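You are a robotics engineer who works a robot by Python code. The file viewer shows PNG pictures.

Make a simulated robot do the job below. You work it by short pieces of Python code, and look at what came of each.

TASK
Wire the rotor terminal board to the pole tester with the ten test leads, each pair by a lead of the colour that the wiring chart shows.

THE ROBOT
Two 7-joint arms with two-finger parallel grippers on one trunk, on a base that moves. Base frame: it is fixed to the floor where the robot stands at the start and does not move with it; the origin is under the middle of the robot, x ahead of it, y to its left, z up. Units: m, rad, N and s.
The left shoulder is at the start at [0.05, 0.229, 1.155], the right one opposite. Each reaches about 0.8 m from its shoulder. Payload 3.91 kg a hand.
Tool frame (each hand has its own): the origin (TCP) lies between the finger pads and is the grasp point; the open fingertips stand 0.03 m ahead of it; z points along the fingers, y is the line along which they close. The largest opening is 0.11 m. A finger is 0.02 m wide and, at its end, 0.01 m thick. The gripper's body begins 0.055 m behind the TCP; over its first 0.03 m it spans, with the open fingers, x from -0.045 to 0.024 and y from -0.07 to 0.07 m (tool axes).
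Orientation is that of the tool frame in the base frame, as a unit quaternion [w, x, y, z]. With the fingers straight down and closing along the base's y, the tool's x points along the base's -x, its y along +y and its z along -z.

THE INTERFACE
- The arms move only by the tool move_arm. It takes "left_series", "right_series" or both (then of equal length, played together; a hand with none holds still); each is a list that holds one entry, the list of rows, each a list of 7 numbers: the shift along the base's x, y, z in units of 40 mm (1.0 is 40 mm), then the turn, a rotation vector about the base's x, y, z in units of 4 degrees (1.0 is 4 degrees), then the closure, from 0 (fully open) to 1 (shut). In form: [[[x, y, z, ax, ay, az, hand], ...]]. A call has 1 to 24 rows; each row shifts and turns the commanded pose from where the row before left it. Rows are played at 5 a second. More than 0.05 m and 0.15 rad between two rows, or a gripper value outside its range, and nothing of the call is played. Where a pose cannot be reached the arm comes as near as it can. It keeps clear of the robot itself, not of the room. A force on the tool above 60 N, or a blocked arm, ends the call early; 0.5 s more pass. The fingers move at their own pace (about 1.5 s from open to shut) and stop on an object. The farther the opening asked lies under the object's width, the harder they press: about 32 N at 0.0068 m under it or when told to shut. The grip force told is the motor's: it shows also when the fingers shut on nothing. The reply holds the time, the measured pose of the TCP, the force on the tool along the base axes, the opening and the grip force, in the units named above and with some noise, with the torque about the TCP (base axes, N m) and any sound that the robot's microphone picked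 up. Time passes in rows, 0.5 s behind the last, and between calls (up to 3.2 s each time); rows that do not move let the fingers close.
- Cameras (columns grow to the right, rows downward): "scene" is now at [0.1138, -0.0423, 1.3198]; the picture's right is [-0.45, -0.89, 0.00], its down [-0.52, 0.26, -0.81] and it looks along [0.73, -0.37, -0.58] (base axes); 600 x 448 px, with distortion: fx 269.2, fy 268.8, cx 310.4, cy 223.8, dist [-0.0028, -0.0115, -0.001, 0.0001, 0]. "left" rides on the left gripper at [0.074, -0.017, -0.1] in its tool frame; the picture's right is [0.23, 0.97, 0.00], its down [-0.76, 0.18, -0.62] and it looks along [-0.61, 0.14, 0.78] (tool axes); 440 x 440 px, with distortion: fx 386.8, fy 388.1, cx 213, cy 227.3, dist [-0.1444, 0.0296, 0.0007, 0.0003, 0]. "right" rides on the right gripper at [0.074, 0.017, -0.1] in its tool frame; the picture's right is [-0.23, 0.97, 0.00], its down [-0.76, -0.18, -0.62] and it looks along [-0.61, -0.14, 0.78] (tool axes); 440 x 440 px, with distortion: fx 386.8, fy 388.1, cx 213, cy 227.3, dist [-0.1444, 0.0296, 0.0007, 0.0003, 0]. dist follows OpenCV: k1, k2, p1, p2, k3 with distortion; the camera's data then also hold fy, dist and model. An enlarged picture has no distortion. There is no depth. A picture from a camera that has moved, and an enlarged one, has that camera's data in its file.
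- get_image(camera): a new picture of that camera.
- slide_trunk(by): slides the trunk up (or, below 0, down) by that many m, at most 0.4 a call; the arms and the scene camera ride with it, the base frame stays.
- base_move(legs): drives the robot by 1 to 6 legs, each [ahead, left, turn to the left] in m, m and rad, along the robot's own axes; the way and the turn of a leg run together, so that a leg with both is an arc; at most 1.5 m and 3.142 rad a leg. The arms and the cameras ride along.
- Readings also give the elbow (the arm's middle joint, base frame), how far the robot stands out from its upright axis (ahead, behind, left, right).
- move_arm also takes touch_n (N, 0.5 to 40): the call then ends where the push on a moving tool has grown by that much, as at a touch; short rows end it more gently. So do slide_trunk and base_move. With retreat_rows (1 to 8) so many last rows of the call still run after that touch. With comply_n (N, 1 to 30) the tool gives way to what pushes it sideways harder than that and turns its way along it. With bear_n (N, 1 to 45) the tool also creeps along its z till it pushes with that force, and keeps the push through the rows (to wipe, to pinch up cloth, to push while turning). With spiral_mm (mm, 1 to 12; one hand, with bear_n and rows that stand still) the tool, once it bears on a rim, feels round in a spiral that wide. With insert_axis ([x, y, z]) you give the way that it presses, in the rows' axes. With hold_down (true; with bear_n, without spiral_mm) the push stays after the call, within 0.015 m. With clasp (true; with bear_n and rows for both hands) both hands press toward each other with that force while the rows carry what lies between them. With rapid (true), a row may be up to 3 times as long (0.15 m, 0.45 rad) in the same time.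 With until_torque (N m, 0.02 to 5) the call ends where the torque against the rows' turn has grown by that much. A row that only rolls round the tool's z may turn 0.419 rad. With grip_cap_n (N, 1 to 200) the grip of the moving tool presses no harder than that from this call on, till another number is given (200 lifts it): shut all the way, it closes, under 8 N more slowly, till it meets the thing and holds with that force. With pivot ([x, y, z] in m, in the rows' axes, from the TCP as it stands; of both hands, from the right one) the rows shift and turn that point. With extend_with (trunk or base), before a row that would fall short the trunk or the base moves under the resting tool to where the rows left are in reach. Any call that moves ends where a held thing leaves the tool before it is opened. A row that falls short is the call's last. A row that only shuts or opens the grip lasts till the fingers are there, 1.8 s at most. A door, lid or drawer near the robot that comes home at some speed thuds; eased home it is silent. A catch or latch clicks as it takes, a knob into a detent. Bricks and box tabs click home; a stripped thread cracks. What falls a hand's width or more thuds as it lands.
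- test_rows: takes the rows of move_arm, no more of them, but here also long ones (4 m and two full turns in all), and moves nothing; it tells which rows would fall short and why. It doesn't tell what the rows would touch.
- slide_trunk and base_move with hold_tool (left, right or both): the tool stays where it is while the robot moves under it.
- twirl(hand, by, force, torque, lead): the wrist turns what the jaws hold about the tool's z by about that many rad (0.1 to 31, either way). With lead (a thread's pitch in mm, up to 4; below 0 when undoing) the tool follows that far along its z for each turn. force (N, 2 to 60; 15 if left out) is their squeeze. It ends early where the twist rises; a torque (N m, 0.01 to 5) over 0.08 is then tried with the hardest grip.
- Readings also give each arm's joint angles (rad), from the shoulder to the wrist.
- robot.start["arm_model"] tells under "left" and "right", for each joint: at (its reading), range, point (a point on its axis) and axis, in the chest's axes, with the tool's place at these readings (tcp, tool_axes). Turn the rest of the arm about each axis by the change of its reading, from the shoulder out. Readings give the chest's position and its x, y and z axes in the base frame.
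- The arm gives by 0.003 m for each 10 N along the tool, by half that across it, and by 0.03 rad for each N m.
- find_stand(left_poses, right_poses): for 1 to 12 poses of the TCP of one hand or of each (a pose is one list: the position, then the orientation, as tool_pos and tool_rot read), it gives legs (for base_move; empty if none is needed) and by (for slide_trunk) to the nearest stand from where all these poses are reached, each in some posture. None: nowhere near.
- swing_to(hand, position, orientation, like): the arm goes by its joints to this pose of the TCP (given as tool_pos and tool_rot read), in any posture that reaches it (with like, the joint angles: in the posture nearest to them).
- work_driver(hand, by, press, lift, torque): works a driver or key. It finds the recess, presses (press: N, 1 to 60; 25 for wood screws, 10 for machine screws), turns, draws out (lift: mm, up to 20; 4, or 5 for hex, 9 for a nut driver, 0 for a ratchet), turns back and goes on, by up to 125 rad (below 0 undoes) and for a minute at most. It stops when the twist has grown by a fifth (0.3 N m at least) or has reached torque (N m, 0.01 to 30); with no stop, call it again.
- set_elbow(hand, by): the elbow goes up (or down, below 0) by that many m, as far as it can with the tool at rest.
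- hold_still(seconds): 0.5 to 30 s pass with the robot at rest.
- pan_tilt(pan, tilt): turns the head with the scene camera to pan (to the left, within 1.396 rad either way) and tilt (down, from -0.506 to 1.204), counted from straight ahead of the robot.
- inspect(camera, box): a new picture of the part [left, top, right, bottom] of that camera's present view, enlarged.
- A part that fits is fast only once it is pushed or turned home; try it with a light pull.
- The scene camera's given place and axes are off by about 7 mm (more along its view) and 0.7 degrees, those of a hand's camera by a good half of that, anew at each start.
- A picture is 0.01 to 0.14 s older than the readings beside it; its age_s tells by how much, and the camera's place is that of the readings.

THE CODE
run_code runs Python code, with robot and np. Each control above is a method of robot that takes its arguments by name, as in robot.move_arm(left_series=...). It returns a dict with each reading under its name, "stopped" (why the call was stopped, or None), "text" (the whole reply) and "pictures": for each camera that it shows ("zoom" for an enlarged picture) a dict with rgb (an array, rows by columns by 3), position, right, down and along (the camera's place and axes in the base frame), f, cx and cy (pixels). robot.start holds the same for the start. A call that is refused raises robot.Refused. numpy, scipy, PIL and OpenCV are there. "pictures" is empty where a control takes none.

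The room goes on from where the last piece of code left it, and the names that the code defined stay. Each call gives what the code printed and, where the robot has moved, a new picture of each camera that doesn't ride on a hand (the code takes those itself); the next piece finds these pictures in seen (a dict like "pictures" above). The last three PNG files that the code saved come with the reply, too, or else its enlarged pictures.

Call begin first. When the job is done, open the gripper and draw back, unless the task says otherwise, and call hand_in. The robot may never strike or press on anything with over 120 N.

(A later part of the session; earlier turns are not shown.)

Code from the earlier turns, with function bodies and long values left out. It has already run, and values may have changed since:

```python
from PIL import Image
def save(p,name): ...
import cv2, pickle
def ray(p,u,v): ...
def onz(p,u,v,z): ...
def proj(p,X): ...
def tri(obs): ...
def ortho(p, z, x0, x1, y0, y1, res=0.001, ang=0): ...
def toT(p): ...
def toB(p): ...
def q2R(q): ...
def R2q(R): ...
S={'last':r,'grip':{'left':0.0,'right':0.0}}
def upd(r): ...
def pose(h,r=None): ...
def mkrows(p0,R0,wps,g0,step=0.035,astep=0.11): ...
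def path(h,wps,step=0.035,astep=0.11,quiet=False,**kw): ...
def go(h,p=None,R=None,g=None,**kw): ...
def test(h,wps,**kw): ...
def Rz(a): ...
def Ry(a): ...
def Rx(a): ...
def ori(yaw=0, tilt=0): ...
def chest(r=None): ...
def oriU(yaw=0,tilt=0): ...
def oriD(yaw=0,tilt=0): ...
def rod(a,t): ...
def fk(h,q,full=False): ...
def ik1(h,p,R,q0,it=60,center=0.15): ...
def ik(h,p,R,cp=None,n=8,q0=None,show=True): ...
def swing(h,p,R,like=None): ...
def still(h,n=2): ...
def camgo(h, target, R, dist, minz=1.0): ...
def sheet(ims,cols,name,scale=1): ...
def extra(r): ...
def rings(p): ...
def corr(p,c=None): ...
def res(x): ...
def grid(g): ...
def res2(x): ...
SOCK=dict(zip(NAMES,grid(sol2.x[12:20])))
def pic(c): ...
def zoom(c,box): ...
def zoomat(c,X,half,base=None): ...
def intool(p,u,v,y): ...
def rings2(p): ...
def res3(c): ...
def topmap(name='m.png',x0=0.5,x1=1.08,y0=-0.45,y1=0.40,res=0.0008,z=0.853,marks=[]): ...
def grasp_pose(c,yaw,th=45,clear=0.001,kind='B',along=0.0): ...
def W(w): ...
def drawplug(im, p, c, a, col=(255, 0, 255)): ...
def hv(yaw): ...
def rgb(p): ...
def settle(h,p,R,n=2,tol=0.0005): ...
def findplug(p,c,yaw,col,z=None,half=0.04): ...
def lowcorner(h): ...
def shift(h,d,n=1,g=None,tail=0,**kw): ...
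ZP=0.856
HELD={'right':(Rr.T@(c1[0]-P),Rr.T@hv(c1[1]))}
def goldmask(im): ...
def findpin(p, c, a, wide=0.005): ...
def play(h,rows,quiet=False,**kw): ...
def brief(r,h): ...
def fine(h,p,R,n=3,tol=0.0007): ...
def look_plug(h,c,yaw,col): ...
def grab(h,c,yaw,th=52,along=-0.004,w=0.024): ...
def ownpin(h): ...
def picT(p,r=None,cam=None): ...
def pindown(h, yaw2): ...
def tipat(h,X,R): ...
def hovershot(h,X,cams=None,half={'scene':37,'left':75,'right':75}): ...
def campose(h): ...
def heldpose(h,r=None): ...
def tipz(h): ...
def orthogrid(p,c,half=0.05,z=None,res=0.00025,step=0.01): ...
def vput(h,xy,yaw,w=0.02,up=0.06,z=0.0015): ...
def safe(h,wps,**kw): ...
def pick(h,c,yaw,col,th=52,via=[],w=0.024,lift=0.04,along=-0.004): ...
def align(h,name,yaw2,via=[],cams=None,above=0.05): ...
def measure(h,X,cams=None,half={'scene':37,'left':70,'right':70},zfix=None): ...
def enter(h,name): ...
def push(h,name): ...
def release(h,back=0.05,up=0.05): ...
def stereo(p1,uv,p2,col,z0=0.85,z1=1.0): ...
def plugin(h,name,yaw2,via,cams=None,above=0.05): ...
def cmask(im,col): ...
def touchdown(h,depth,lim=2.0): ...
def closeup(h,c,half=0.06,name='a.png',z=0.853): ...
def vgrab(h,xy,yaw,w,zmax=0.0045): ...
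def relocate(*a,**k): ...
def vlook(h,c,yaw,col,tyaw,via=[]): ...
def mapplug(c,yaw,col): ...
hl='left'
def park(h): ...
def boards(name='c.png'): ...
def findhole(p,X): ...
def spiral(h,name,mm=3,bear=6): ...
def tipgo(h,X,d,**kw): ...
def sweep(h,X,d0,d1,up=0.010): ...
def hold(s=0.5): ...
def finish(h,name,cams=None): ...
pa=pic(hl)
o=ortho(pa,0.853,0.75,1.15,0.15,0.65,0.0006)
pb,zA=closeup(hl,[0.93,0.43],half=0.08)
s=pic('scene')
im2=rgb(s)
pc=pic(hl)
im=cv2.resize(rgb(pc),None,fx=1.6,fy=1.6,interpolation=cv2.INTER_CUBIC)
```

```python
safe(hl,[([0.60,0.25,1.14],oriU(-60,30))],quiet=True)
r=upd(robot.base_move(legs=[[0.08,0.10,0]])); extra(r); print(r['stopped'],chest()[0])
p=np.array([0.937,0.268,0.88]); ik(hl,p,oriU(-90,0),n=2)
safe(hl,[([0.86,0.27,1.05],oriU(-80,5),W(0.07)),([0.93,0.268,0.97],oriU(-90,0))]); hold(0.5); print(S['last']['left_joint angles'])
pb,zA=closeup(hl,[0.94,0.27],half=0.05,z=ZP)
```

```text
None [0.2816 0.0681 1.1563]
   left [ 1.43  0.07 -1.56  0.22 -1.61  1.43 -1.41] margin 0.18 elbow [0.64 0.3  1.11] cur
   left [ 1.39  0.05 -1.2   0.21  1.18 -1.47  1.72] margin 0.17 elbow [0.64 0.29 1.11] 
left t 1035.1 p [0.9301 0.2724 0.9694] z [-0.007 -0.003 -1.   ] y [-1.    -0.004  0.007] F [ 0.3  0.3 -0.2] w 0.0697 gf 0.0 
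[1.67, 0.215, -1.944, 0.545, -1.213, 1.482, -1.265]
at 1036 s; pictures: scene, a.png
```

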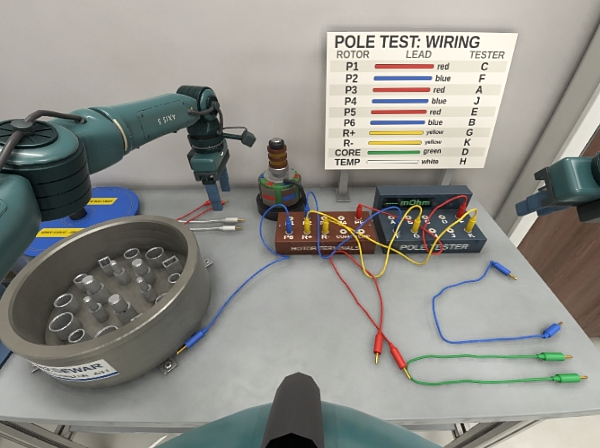

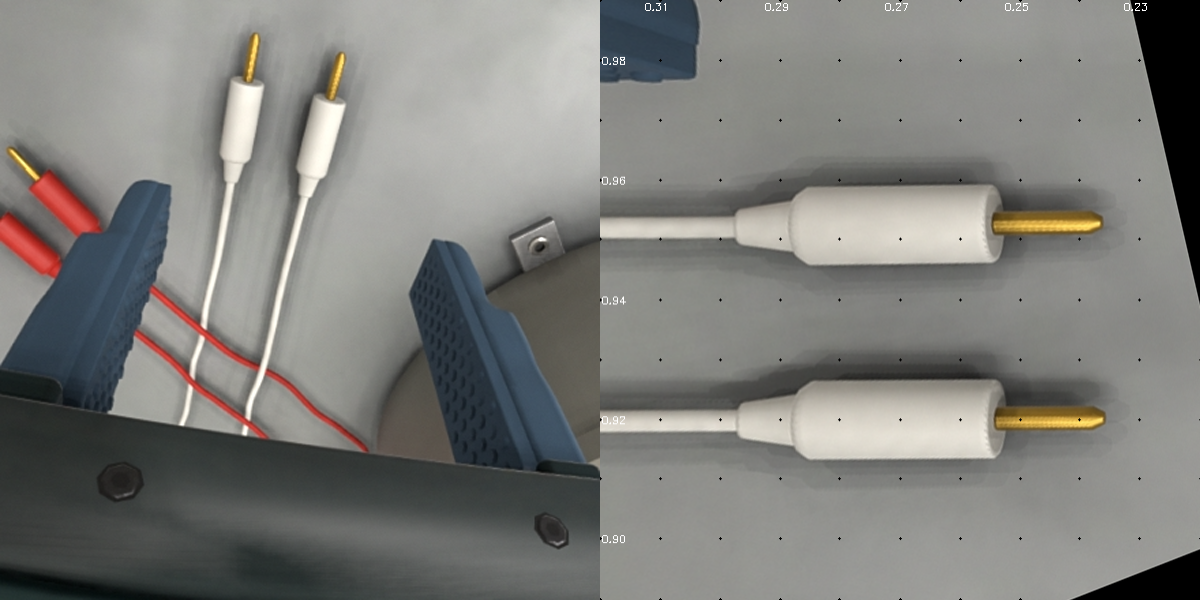

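```python
safe(hl,[([0.86,0.25,1.06],oriU(-60,5),W(0.05)),([0.76,0.19,1.02],oriU(-30,15))],quiet=True); hold(0.5)
pb,zA=closeup(hl,[0.74,0.20],half=0.07)
```

```text
at 1039 s; pictures: scene, a.png
```

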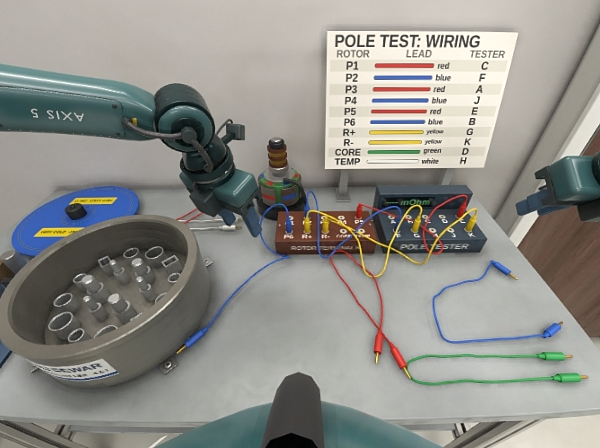

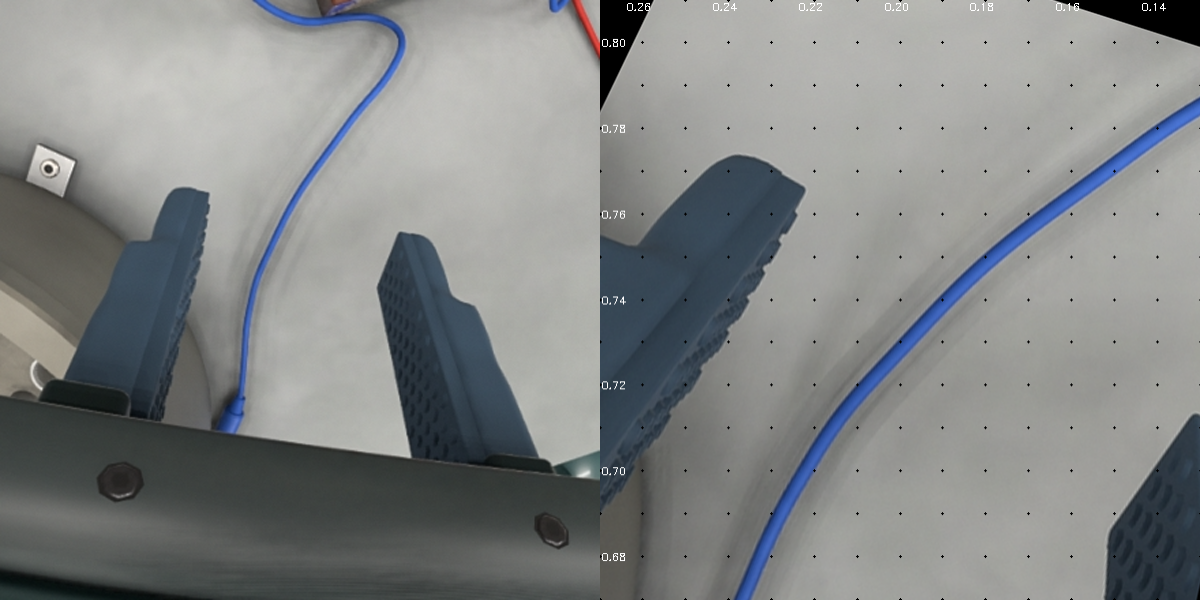

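```python
relocate(hl,(0.745,0.185),-50,0.022,(0.665,-0.085),-95,lift=0.02,mid=[([0.69,0.06,0.90],oriU(-80,0))],wopen=0.02)
safe(hl,[([0.70,0.05,1.02],oriU(-40,10)),([0.84,0.24,1.08],oriU(40,5),W(0.06))],quiet=True); print(S['last']['left_joint angles'])
print(test(hl,[([0.9,0.265,1.0],oriU(90,0)),([0.9365,0.268,0.88],oriU(90,0))])['text'])
```

```text
touch: corner z 0.8510 F [-0.1  1.2  2.7]
left t 1048.2 p [0.7462 0.1855 0.881 ] z [ 0.002  0.001 -1.   ] y [-0.764 -0.646 -0.003] F [-0.1  0.2  2.4] w 0.0022 gf 31.9 
left t 1059.2 p [ 0.6627 -0.0831  0.942 ] z [ 0.006 -0.002 -1.   ] y [-0.996  0.093 -0.006] F [0.2 0.2 0.5] w 0.0203 gf 0.0 
[2.147, 0.403, -2.189, 1.285, -1.044, 1.395, 1.391]
every row is in reach
at 1064 s; pictures: scene
```

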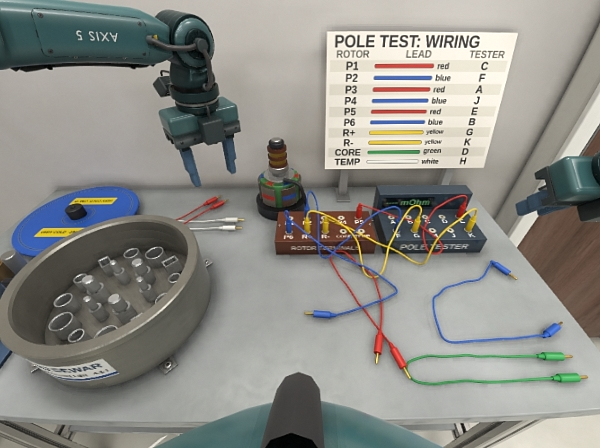

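```python
R=oriU(90,0)
safe(hl,[([0.9,0.268,1.02],R,W(0.058)),([0.9365,0.269,0.96],R),([0.9365,0.269,0.895],R)],step=0.015,quiet=True); hold(0.5)
touchdown(hl,0.014); shift(hl,[0,0,0.0006],quiet=True)
shift(hl,[0,0,0],g=1.0,tail=6,grip_cap_n=14); hold(0.5)
shift(hl,[0,0,0.03],n=5)
pa=pic(hl); z=zoomat('scene',[0.93,0.3,0.87],50); sheet([pa,z],2,'a.png')
```

```text
touch: corner z 0.8509 F [3.5 1.  2.6]
left t 1079.4 p [0.9369 0.2673 0.8799] z [ 0.  0. -1.] y [ 1.    -0.001  0.   ] F [ 0.  -0.6  0.4] w 0.0247 gf 11.6 
left t 1081.3 p [0.9362 0.2699 0.9093] z [ 0.001  0.002 -1.   ] y [ 1.    -0.001  0.001] F [-0.3 -0.5  0.3] w 0.0247 gf 12.1
at 1081 s; pictures: scene, a.png
```

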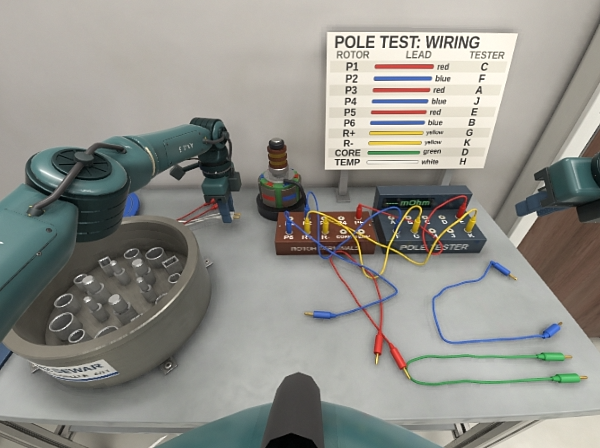

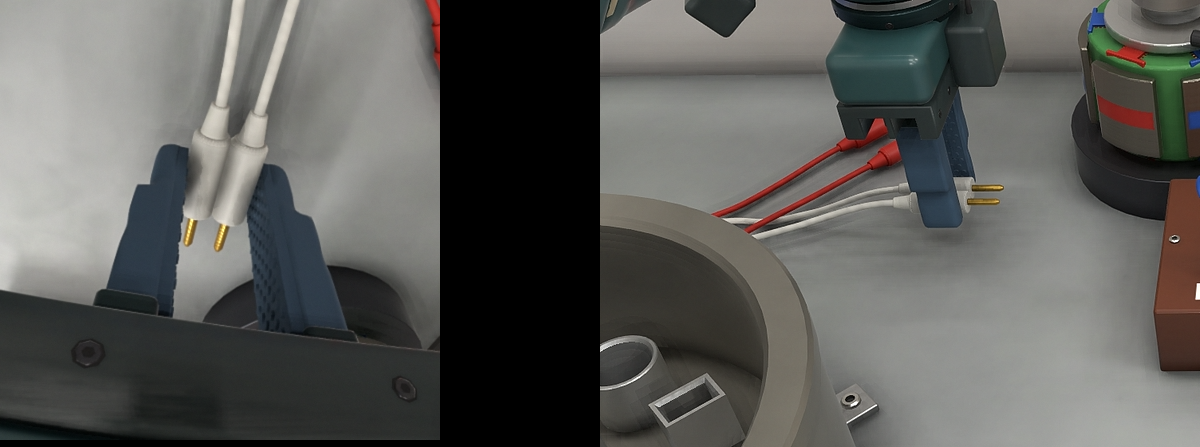

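```python
safe(hl,[([0.92,0.26,0.95],oriU(85,0)),([0.85,0.20,0.96],oriU(60,0)),([0.77,0.15,0.95],oriU(40,0))],step=0.01,quiet=True)
z1=zoom('scene',[130,170,330,320])
safe(hl,[([0.68,0.11,0.94],oriU(25,0))],step=0.01,quiet=True)
z2=zoom('scene',[130,170,330,320]); sheet([z1,z2],2,'a.png')
```

```text
at 1092 s; pictures: scene, a.png
```

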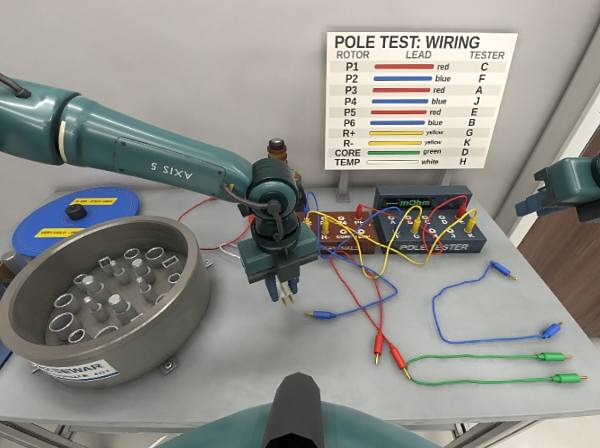

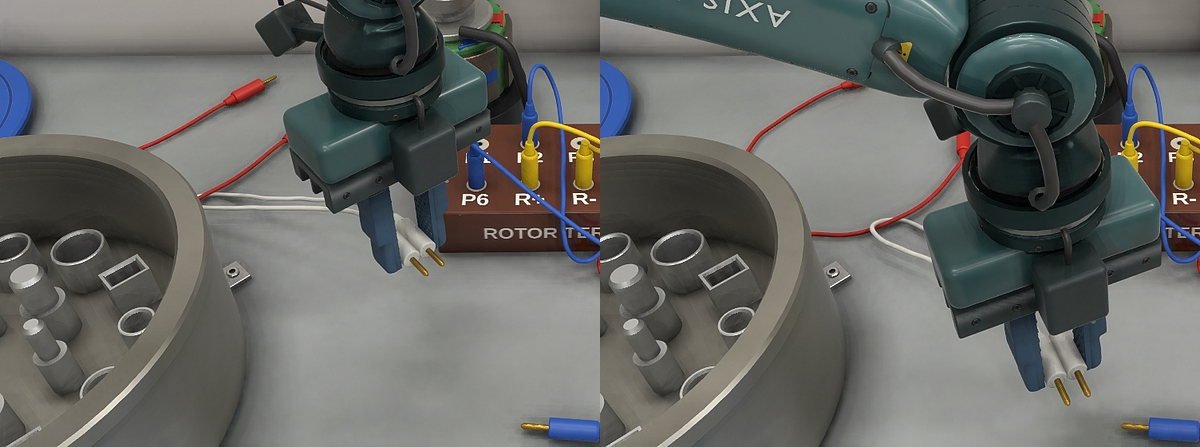

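```python
safe(hl,[([0.60,0.10,0.92],oriU(15,0)),([0.555,0.10,0.90],oriU(10,0))],step=0.008,quiet=True)
vput(hl,(0.555,0.10),10,w=0.04); shift(hl,[0,0,0],grip_cap_n=200,quiet=True)
safe(hl,[([0.66,0.2,1.06],oriU(0,25)),([0.86,0.25,1.10],oriU(0,35),0.0)],quiet=True); hold(0.5)
pb,zA=closeup(hl,[0.87,0.26],half=0.12)
```

```text
left t 1102.5 p [0.5578 0.1007 0.9419] z [ 0.001 -0.002 -1.   ] y [ 0.179 -0.984  0.002] F [-0.4  0.5  0. ] w 0.0395 gf 0.0
at 1106 s; pictures: scene, a.png
```

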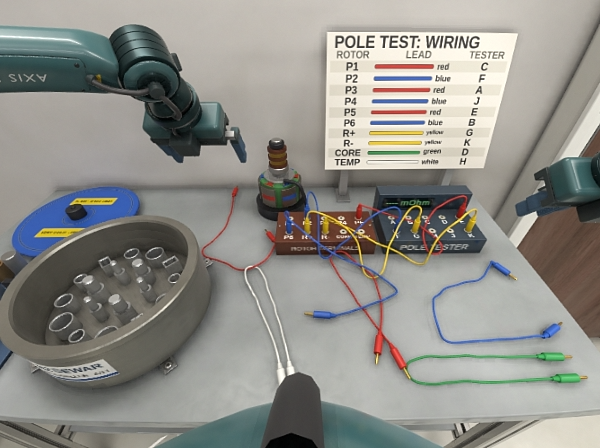

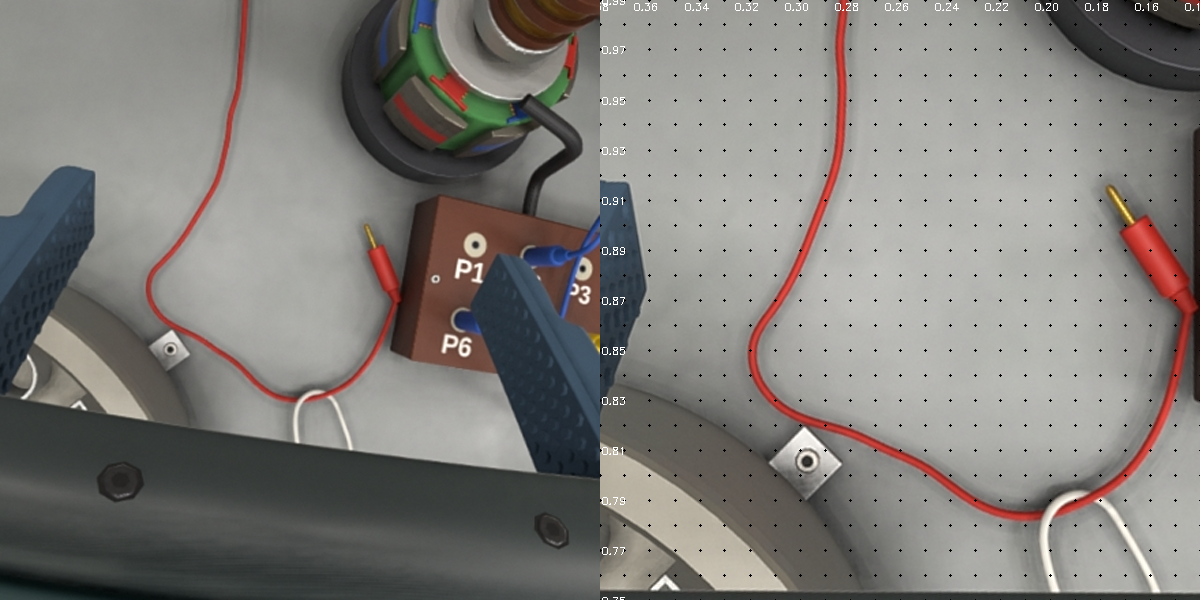

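```python
safe(hl,[([0.70,0.16,1.04],oriU(0,20),W(0.06)),([0.575,0.10,0.96],oriU(5,0))],quiet=True); hold(0.5); print(S['last']['left_joint angles'])
pb,zA=closeup(hl,[0.56,0.10],half=0.05,z=ZP)
```

```text
[2.042, 0.283, -2.023, 2.201, -1.351, 1.068, 1.848]
at 1113 s; pictures: scene, a.png
```

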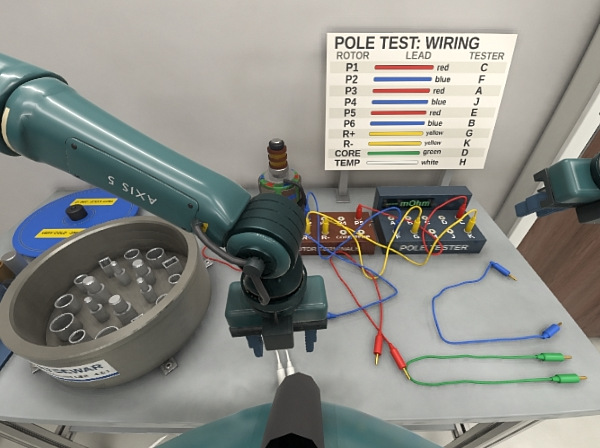

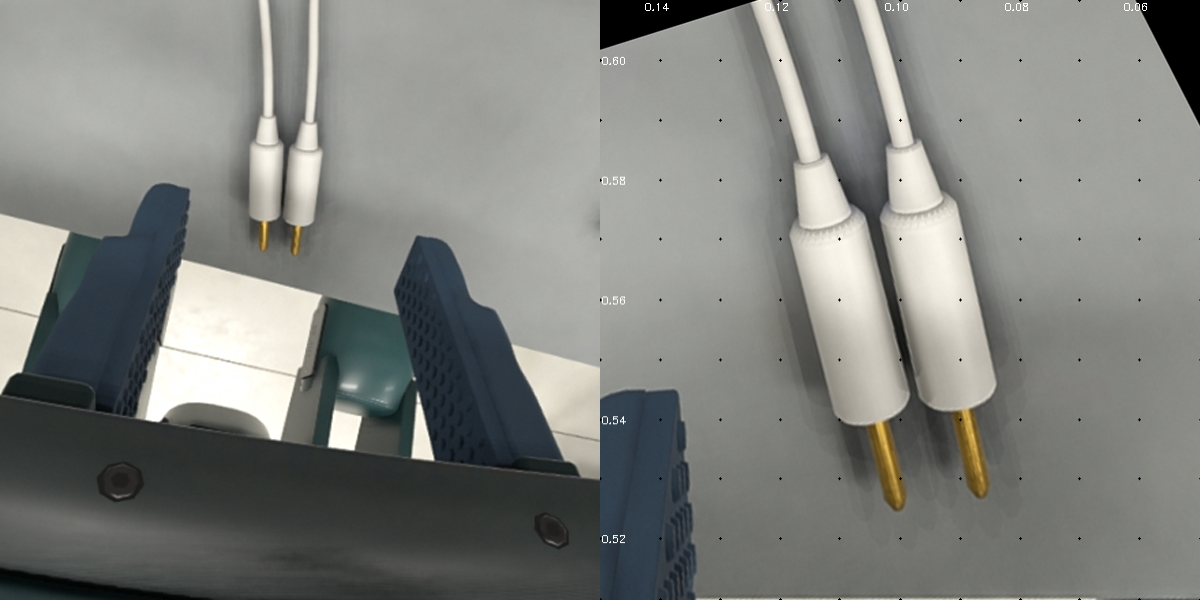

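```python
safe(hl,[([0.67,0.12,0.98],oriU(10,5))],quiet=True); hold(0.5)
pb,zA=closeup(hl,[0.65,0.10],half=0.08)
```

```text
at 1118 s; pictures: scene, a.png
```

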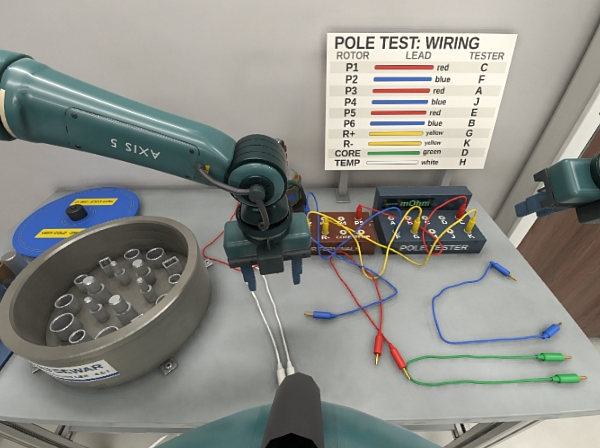

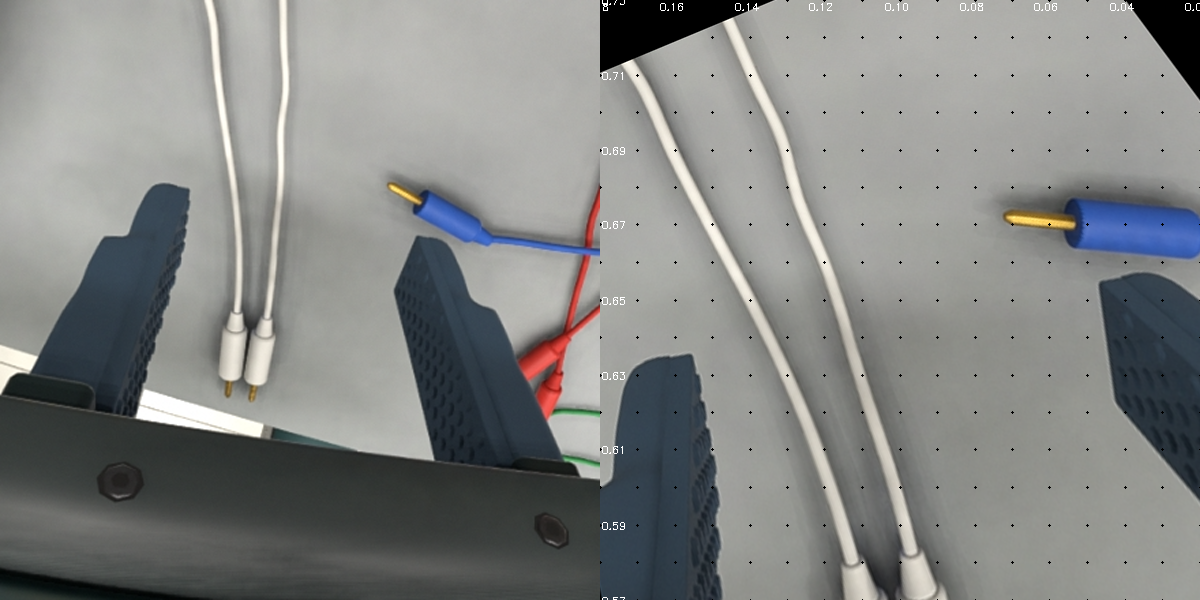

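```python
safe(hl,[([0.70,0.34,1.16],oriU(0,40))],quiet=True)
h='right'; c,yaw=(0.669,0.038),87
ims=pick(h,c,yaw,'blue',th=52,along=-0.005,via=[([0.70,-0.15,1.06],oriU(50,40))]); print(S['last']['right_joint angles'])
X=SOCK['B']
for yw in (-22,15,22):
    R=pindown(h,yw); print(yw,test(h,[([0.68,-0.02,1.0],oriU(120,0)),(tipat(h,[0.74,-0.15,0.97],R),R),(tipat(h,X+[0,0,0.05],R),R),(tipat(h,X-[0,0,0.018],R),R)])['text'])
boards()
```

```text
plug [0.6704 0.041 ] yaw 84.7 len 0.0371 wid 0.0128
 by tip [0.6706 0.0415] diff mm [ 0.  -0.8]
touch: corner z 0.8500 F [-0.5 -0.1  3.6]
right t 1134.9 p [0.6682 0.02   0.8762] z [ 0.075  0.789 -0.61 ] y [ 0.995 -0.095 -0.001] F [-1.2 -1.   2.6] w 0.0116 gf 31.6 
held (array([-0.0029,  0.0005,  0.0298]), array([0.6116, 0.    , 0.7912])) tip px [122.2  61.1] [-0.132 -0.991] corner ahead 0.0081
right t 1136.1 p [0.6678 0.0185 0.9173] z [ 0.077  0.786 -0.613] y [ 0.995 -0.096  0.002] F [ 0.1  0.5 -0.1] w 0.0116 gf 32.2 
own tip px (array([122.2,  61.1]), array([-0.13 , -0.991]), np.float64(0.0134)) pred [122.2  61.1]
[1.6, 0.857, -2.042, 2.065, -1.166, 0.326, -0.731]
-22 every row is in reach
15 every row is in reach
22 every row is in reach
at 1137 s; pictures: scene, c.png
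```

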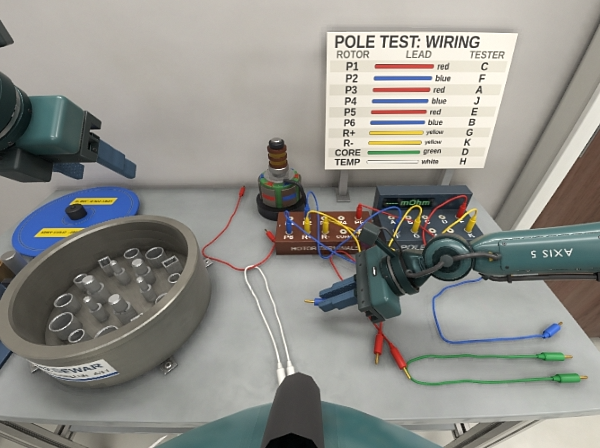

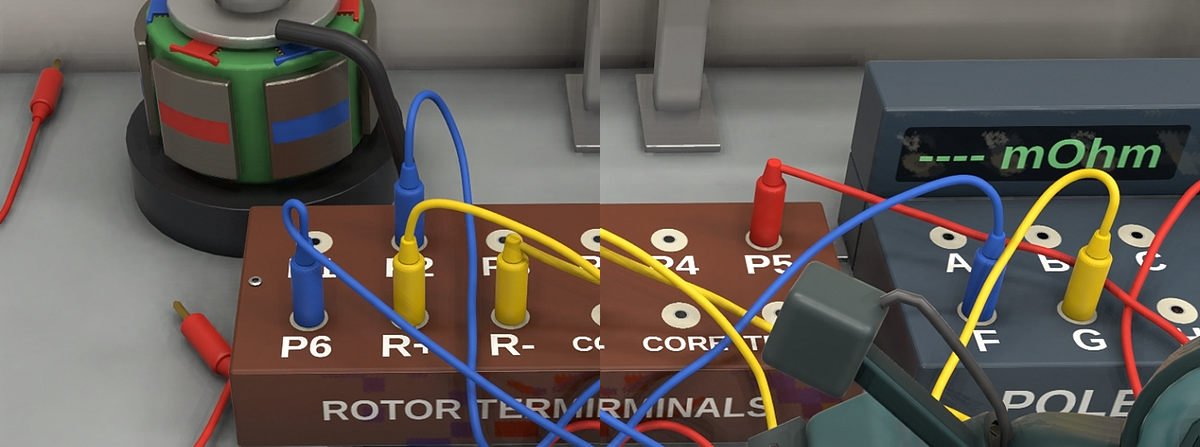

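```python
def putdown(h,c,yaw,th=52):
    R=oriU(yaw,th); p=np.array([c[0],c[1],ZP])-R@HELD[h][0]
    safe(h,[(p+[0,0,0.04],R),(p+[0,0,0.008],R)],step=0.012,quiet=True); hold(0.5); go(h,p-[0,0,0.001],R,step=0.002,touch_n=4,quiet=True)
    shift(h,[0,0,0],g=W(0.024),tail=2,quiet=True); shift(h,[0,0,0.08],n=4,quiet=True)
putdown(h,(0.665,-0.125),80)
safe(h,[([0.70,-0.36,1.08],oriU(20,40))],quiet=True)
relocate(hl,(0.655,0.1175),17,0.012,(0.655,0.04),35,via=[([0.68,0.16,1.04],oriU(10,10))],lift=0.03,wopen=0.014)
safe(hl,[([0.72,0.2,1.06],oriU(0,25)),([0.80,0.17,1.04],oriU(-10,30),W(0.08))],quiet=True); hold(0.5)
pb,zA=closeup(hl,[0.82,0.17],half=0.07)
```

```text
touch: corner z 0.8497 F [-0.8 -0.3  2.6]
left t 1160.5 p [0.6547 0.1194 0.8796] z [ 0.001 -0.002 -1.   ] y [ 0.296 -0.955  0.002] F [-1.1  2.   3.5] w 0.0024 gf 31.8 
left t 1167.4 p [0.6544 0.0398 0.9452] z [ 0.001 -0.002 -1.   ] y [ 0.577 -0.817  0.002] F [-0.2  0.4  0.3] w 0.0144 gf 0.1
at 1170 s; pictures: scene, a.png
```

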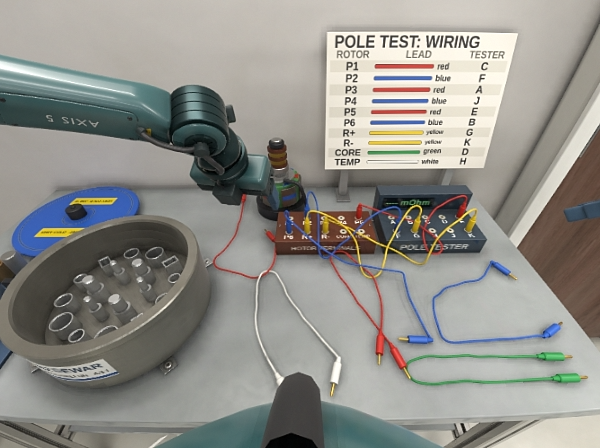

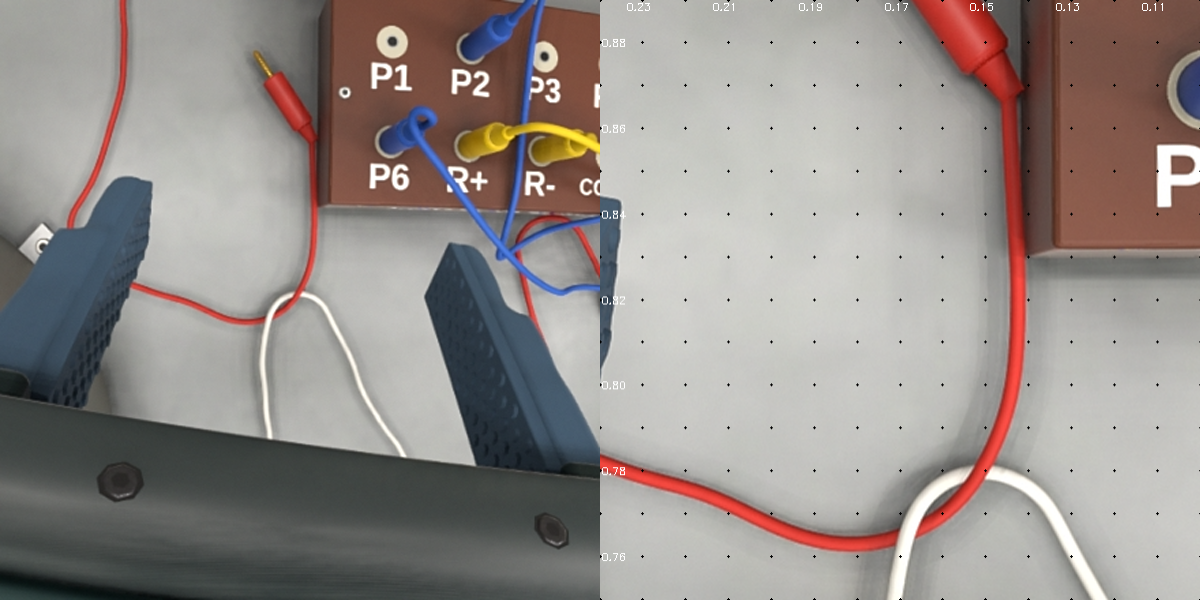

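```python
relocate(hl,(0.801,0.1425),-3,0.018,(0.71,0.128),-155,lift=0.075,mid=[([0.765,0.15,0.96],oriU(-20,0)),([0.735,0.14,0.96],oriU(-100,0))],wopen=0.016)
safe(hl,[([0.70,0.18,1.06],oriU(-100,5)),([0.68,0.36,1.16],oriU(-10,40))],quiet=True)
o=topmap(x0=0.53,x1=1.08,y0=-0.25,y1=0.36)
```

```text
touch: corner z 0.8496 F [0.1 0.3 2.4]
left t 1180.7 p [0.8061 0.1427 0.8796] z [ 0.002  0.    -1.   ] y [-0.056 -0.998 -0.   ] F [0.6 0.3 2.7] w 0.0023 gf 32.2 
left t 1193.1 p [0.7126 0.1269 0.9433] z [ 0.006  0.005 -1.   ] y [-0.424  0.906  0.002] F [-0.3  0.1  0.1] w 0.016 gf 0.0
at 1199 s; pictures: scene, m.png
```

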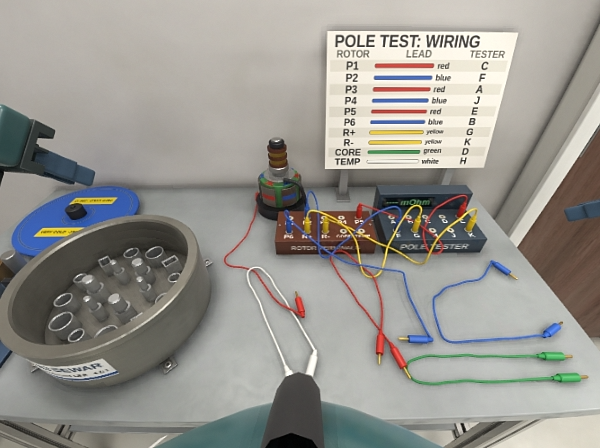

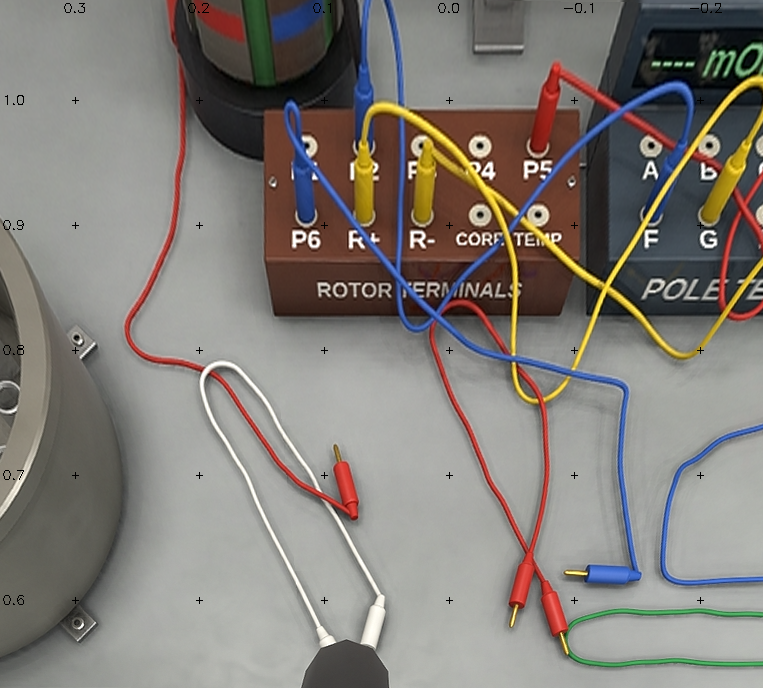

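```python
c,yaw,im0=vlook(hl,(0.695,0.083),15,'red',15,via=[([0.70,0.15,1.05],oriU(10,10))])
g=c+0.004*hv(yaw)
relocate(hl,g[:2],yaw,0.021,(0.655,0.112),-153,lift=0.03,mid=[([0.675,0.10,0.92],oriU(-70,0))],wopen=0.02)
safe(hl,[([0.66,0.12,1.0],oriU(-100,5)),([0.66,0.12,1.03],oriU(0,20),0.0)],quiet=True); hold(0.5)
pb,zA=closeup(hl,[0.64,0.11],half=0.11)
```

```text
plug [0.6927 0.0845] yaw 14.3 len 0.0247 wid 0.0126
 by tip [0.6897 0.0841] diff mm [-4.2 -0.7]
touch: corner z 0.8561 F [ 0.6 -0.8  2.2]
too high
left t 1209.3 p [0.6959 0.0875 0.9355] z [ 0.  0. -1.] y [ 0.245 -0.969  0.   ] F [ 0.8 -0.5  0.8] w 0.0211 gf 0.0 
Traceback (most recent call last):
  File "code127", line 4, in <module>
    relocate(hl,g[:2],yaw,0.021,(0.655,0.112),-153,lift=0.03,mid=[([0.675,0.10,0.92],oriU(-70,0))],wopen=0.02)
    ~~~~~~~~^^^^^^^^^^^^^^^^^^^^^^^^^^^^^^^^^^^^^^^^^^^^^^^^^^^^^^^^^^^^^^^^^^^^^^^^^^^^^^^^^^^^^^^^^^^^^^^^^^
  File "code97", line 4, in relocate
    if not _rel(*a,**k): raise RuntimeError('relocate failed')
                         ^^^^^^^^^^^^^^^^^^^^^^^^^^^^^^^^^^^^^
RuntimeError: relocate failed
at 1209 s; pictures: scene, 1810_zoom.png
```

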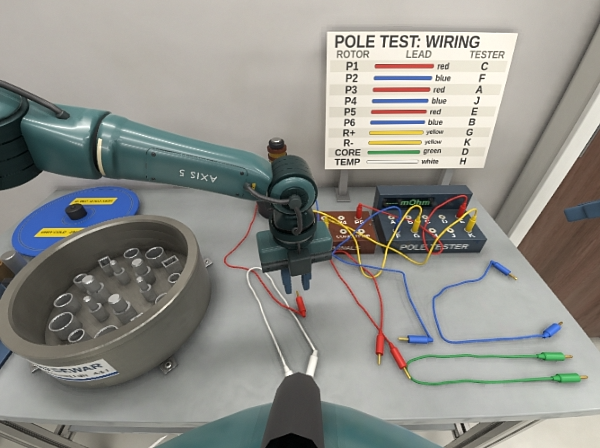

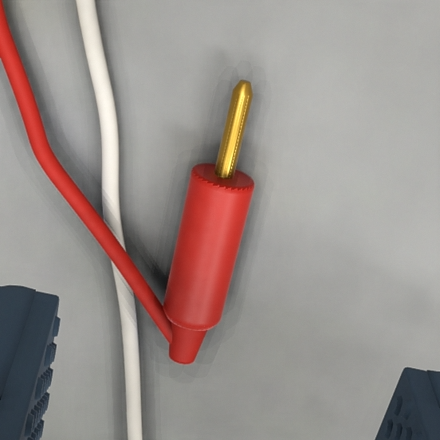

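```python
g=np.array([0.6897,0.0841,0])+0.029*hv(14); g2=np.array([0.655,0.112,0])+0.029*hv(-153)
relocate(hl,g[:2],14,0.012,g2[:2],-153,lift=0.03,mid=[([0.685,0.075,0.92],oriU(-70,0))],wopen=0.012)
safe(hl,[([0.66,0.12,1.0],oriU(-100,5)),([0.66,0.12,1.03],oriU(0,20),0.0)],quiet=True); hold(0.5)
pb,zA=closeup(hl,[0.64,0.11],half=0.11)
```

```text
touch: corner z 0.8504 F [ 0.4 -0.6  2.5]
left t 1219.5 p [0.7185 0.0904 0.8803] z [ 0.004  0.001 -1.   ] y [ 0.245 -0.969 -0.   ] F [ 0.1 -1.9  2.5] w 0.0023 gf 32.0 
left t 1231.4 p [0.6287 0.1006 0.9409] z [ 0.  0. -1.] y [-0.458  0.889  0.   ] F [0. 1. 0.] w 0.0116 gf 0.0
at 1238 s; pictures: scene, a.png
```

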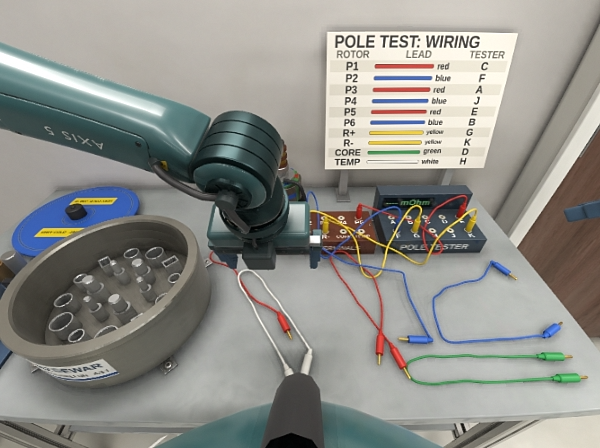

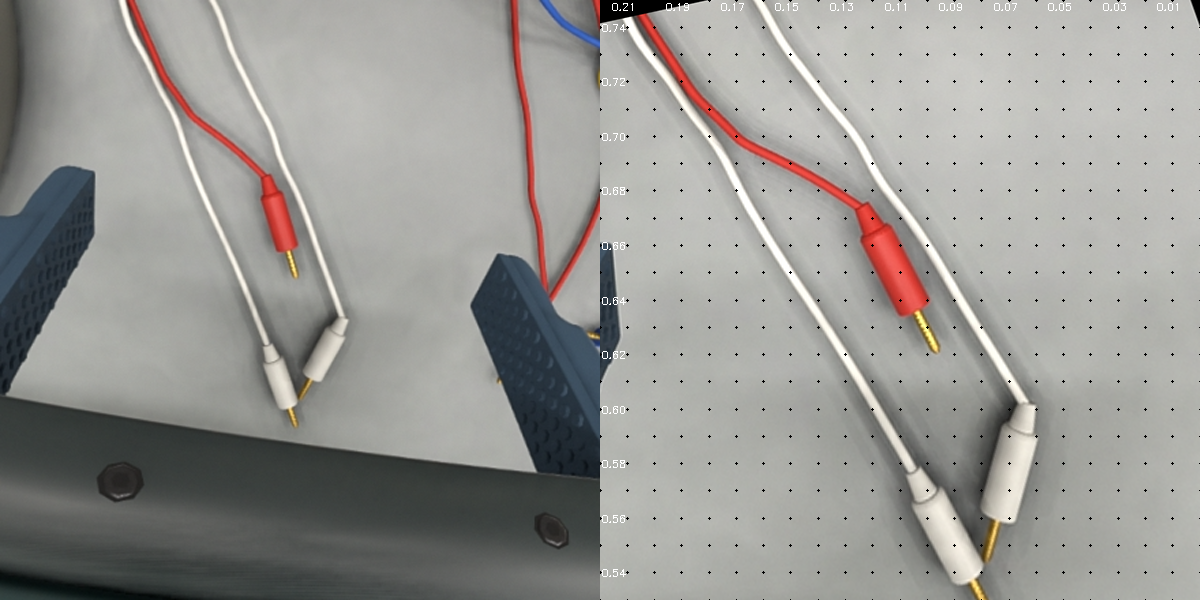

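```python
relocate(hl,(0.581,0.0695),-15,0.02,(0.585,0.005),-70,lift=0.02,wopen=0.022)
ims=pick(hl,(0.553,0.092),-152,'white',th=50,along=-0.005,via=[([0.60,0.06,1.02],oriU(-110,10))]); sheet(ims,2,'b.png',0.75); print(S['last']['left_joint angles'])
R=pindown(hl,0)
safe(hl,[([0.62,0.10,1.02],oriU(-165,15)),([0.68,0.06,1.12],oriU(180,-15)),(tipat(hl,[0.73,-0.02,1.02],R),R),(tipat(hl,[0.76,-0.055,0.97],R),R)],step=0.012)
```

```text
touch: corner z 0.8496 F [-0.   1.8  2.5]
left t 1247.6 p [0.5824 0.0694 0.8796] z [ 0.  0. -1.] y [-0.263 -0.965  0.   ] F [-0.   0.9  2.6] w 0.0115 gf 32.2 
left t 1254.7 p [0.5839 0.0051 0.9452] z [-0.003  0.003 -1.   ] y [-0.94  -0.34   0.002] F [0.6 0.2 0. ] w 0.0225 gf 0.1 
no plug
Traceback (most recent call last):
  File "code129", line 3, in <module>
    ims=pick(hl,(0.553,0.092),-152,'white',th=50,along=-0.005,via=[([0.60,0.06,1.02],oriU(-110,10))]); sheet(ims,2,'b.png',0.75); print(S['last']['left_joint angles'])
  File "code52", line 6, in pick
    sheet([im0],1,'a.png'); raise RuntimeError('plug not where expected')
                            ^^^^^^^^^^^^^^^^^^^^^^^^^^^^^^^^^^^^^^^^^^^^^
RuntimeError: plug not where expected
at 1260 s; pictures: scene, a.png
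```

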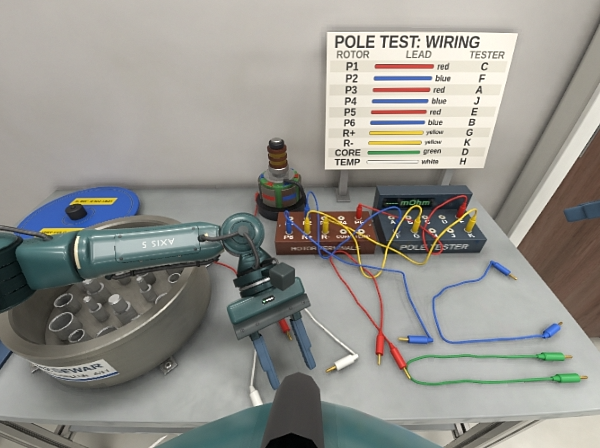

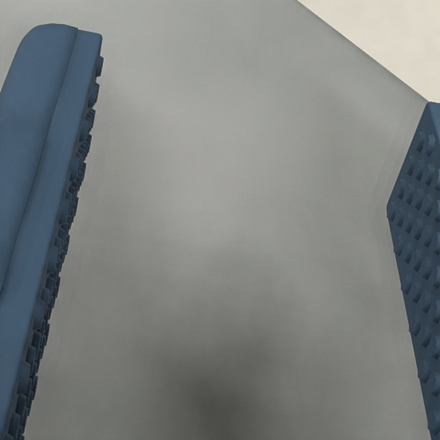

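```python
safe(hl,[([0.60,0.11,1.0],oriU(-140,20),W(0.07)),([0.575,0.13,0.97],oriU(-20,5))],quiet=True); hold(0.5)
pb,zA=closeup(hl,[0.56,0.12],half=0.07,z=ZP)
```

```text
at 1266 s; pictures: scene, a.png
```

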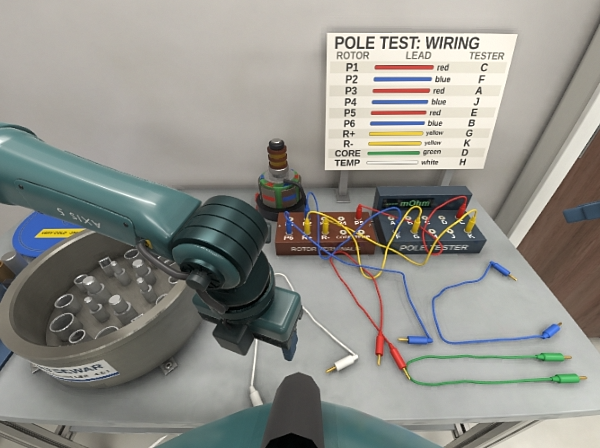

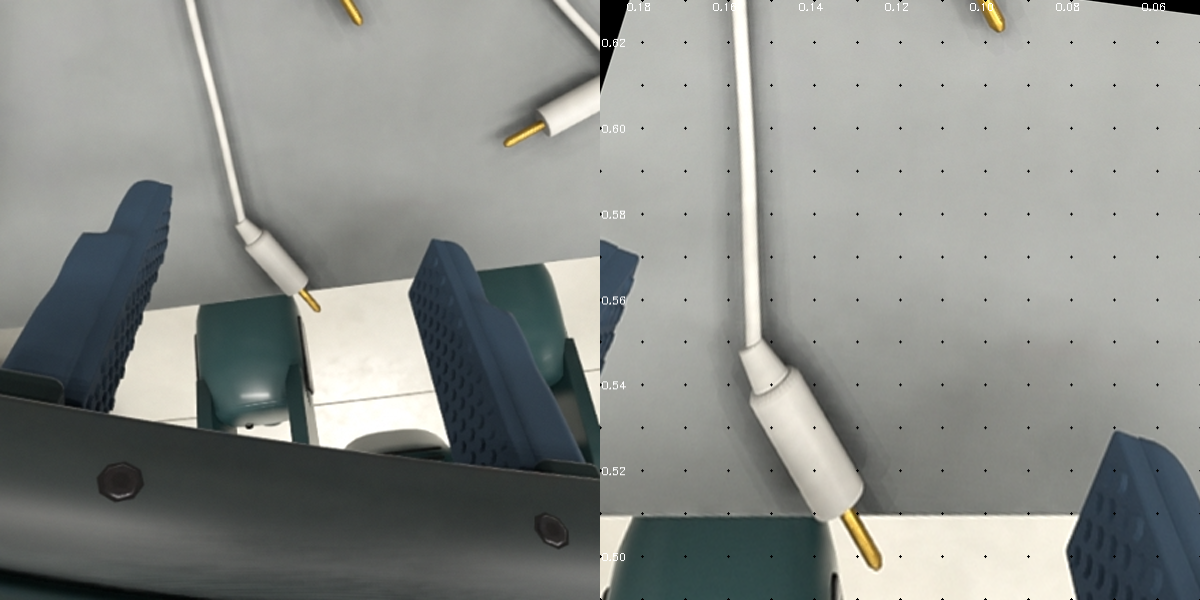

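```python
def rimgap(h='left',dz=0):
    c_,cR=chest(); _,_,pts,_=fk(h,S['last'][h+'_joint angles'],True); P=c_+pts@cR.T; t=np.linspace(0,1,20)[:,None]
    L=P[3]*(1-t)+P[5]*t+[0,0,dz]; r=np.linalg.norm(L[:,:2]-[0.695,0.41],axis=1); return np.hypot(np.maximum(r-0.145,0),L[:,2]-0.97).min()
c=np.array([0.526,0.1415,ZP]); yaw=-149; p,R=grasp_pose(c,yaw,48)
safe(hl,[([0.57,0.14,1.0],oriU(-110,10),W(0.04)),(p+[0,0,0.08],R),(p+[0,0,0.035],R)],quiet=True); print(S['last']['left_joint angles'],rimgap(dz=-0.03))
assert rimgap(dz=-0.03)>0.06
z1=grab(hl,c,yaw,th=48,along=-0.005); shift(hl,[0.02,0,0.04],n=4); hold(0.5); z2,f=ownpin(hl); sheet([z1,drawplug(rgb(z2),z2,*heldpose(hl))],2,'b.png',0.75)
```

```text
[1.297, 0.775, -1.651, 2.032, -1.025, 1.274, -1.508] 0.050356468041650455
Traceback (most recent call last):
  File "code131", line 7, in <module>
    assert rimgap(dz=-0.03)>0.06
           ^^^^^^^^^^^^^^^^^^^^^
AssertionError
at 1272 s; pictures: scene
```

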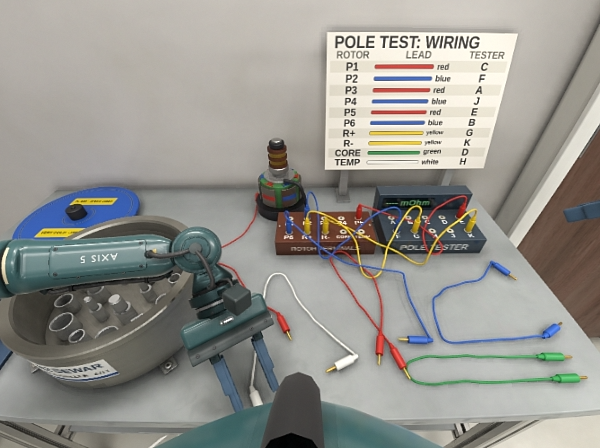

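```python
shift(hl,[0,0,0.06],n=3,quiet=True)
relocate(hl,(0.529,0.143),-149,0.026,(0.555,0.078),-172,via=[([0.56,0.13,1.0],oriU(-149,10))],lift=0.02,wopen=0.024)
safe(hl,[([0.56,0.08,0.97],oriU(-172,15),W(0.05))],quiet=True); hold(0.5)
def cmask(im,col,_old=cmask):
    if col=='white':
        hsv=cv2.cvtColor(np.asarray(im).astype(np.uint8),cv2.COLOR_RGB2HSV); V=hsv[...,2].astype(int); med=np.median(V[(V>60)&(hsv[...,1]<40)])
        return (hsv[...,1]<45)&(V>med+14)
    return _old(im,col)
c,yaw,im0=look_plug(hl,(0.555,0.078),-172,'white'); sheet([im0,pic(hl)],2,'a.png',0.75)
```

```text
touch: corner z 0.8495 F [ 0.1 -1.4  2.3]
left t 1283.7 p [0.5253 0.1433 0.8795] z [ 0.003 -0.001 -1.   ] y [-0.509  0.861 -0.002] F [-1.   1.2  3.1] w 0.0116 gf 31.6 
left t 1290.3 p [0.5563 0.079  0.9432] z [ 0.001  0.002 -1.   ] y [-0.139  0.99   0.002] F [0.6 0.7 0. ] w 0.0235 gf 0.1 
plug [0.5575 0.0787] yaw -171.7 len 0.0346 wid 0.0129
 by tip [0.5556 0.0786] diff mm [-0.6  0.1]
at 1292 s; pictures: scene, a.png
```

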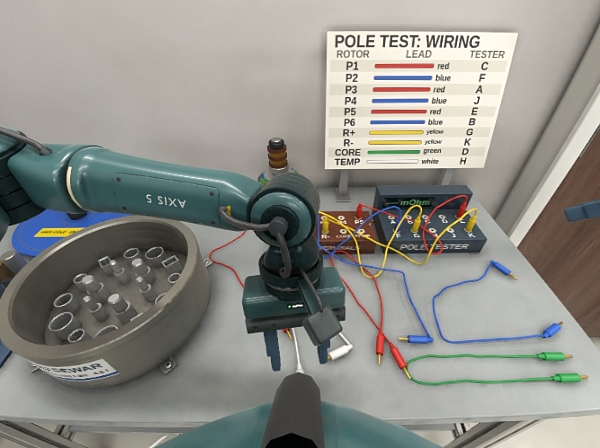

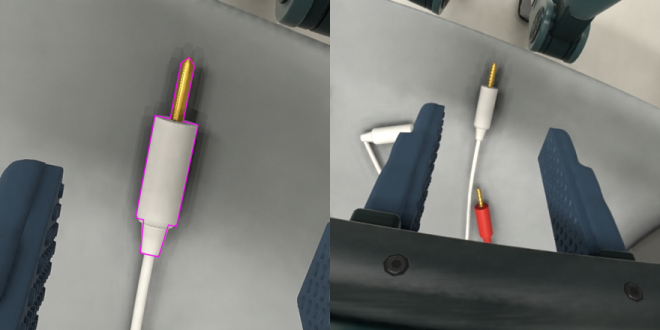

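```python
p,R=grasp_pose(c,yaw,52); safe(hl,[(p+[0,0,0.06],R),(p+[0,0,0.035],R)],quiet=True); print(rimgap(dz=-0.03))
z1=grab(hl,c,yaw,th=52,along=-0.005); shift(hl,[0,0,0.04],n=4,quiet=True); hold(0.5); z2,f=ownpin(hl)
R=pindown(hl,5); X=SOCK['TEMP']
safe(hl,[([0.64,0.10,1.04],oriU(-175,15)),([0.69,0.08,1.13],oriU(180,-20)),(tipat(hl,[0.72,-0.02,1.04],R),R),(tipat(hl,[0.77,-0.058,0.985],R),R),(tipat(hl,X+[0,0.0,0.075],R),R),(tipat(hl,X+[0,0.0,0.045],R),R)],step=0.012); hold(0.5)
def view(h,X,half=110):
    z=zoomat(h,X+[0,0,0.015],half); im=rgb(z); cv2.drawMarker(im,tuple(np.round(proj(z,X)[0]).astype(int).tolist()),(0,255,255),0,9,1)
    zs=zoomat('scene',X+[0,0,0.015],45); sheet([im,zs],2,'a.png')
view(hl,X); print(S['last']['left_joint angles'])
```

```text
0.057923002338182476
touch: corner z 0.8508 F [ 0.3 -1.9  3. ]
left t 1302.4 p [0.5765 0.0805 0.8765] z [-0.782 -0.112 -0.614] y [-0.141  0.99  -0.   ] F [-0.7  3.   4.1] w 0.0116 gf 31.7 
held (array([-0.0021,  0.0001,  0.0292]), array([0.6138, 0.    , 0.7895])) tip px [331.8  67. ] [ 0.142 -0.99 ] corner ahead 0.0081
own tip px (array([331.9,  67. ]), array([ 0.141, -0.99 ]), np.float64(0.0136)) pred [331.8  67. ]
left t 1314.6 p [ 0.8423 -0.0602  0.9949] z [ 0.615  0.052 -0.787] y [-0.089  0.996 -0.004] F [ 0.4 -0.4  0.1] w 0.0116 gf 31.6 
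[1.752, -0.225, -1.866, 1.127, -1.944, 1.281, -1.576]
at 1315 s; pictures: scene, a.png
```

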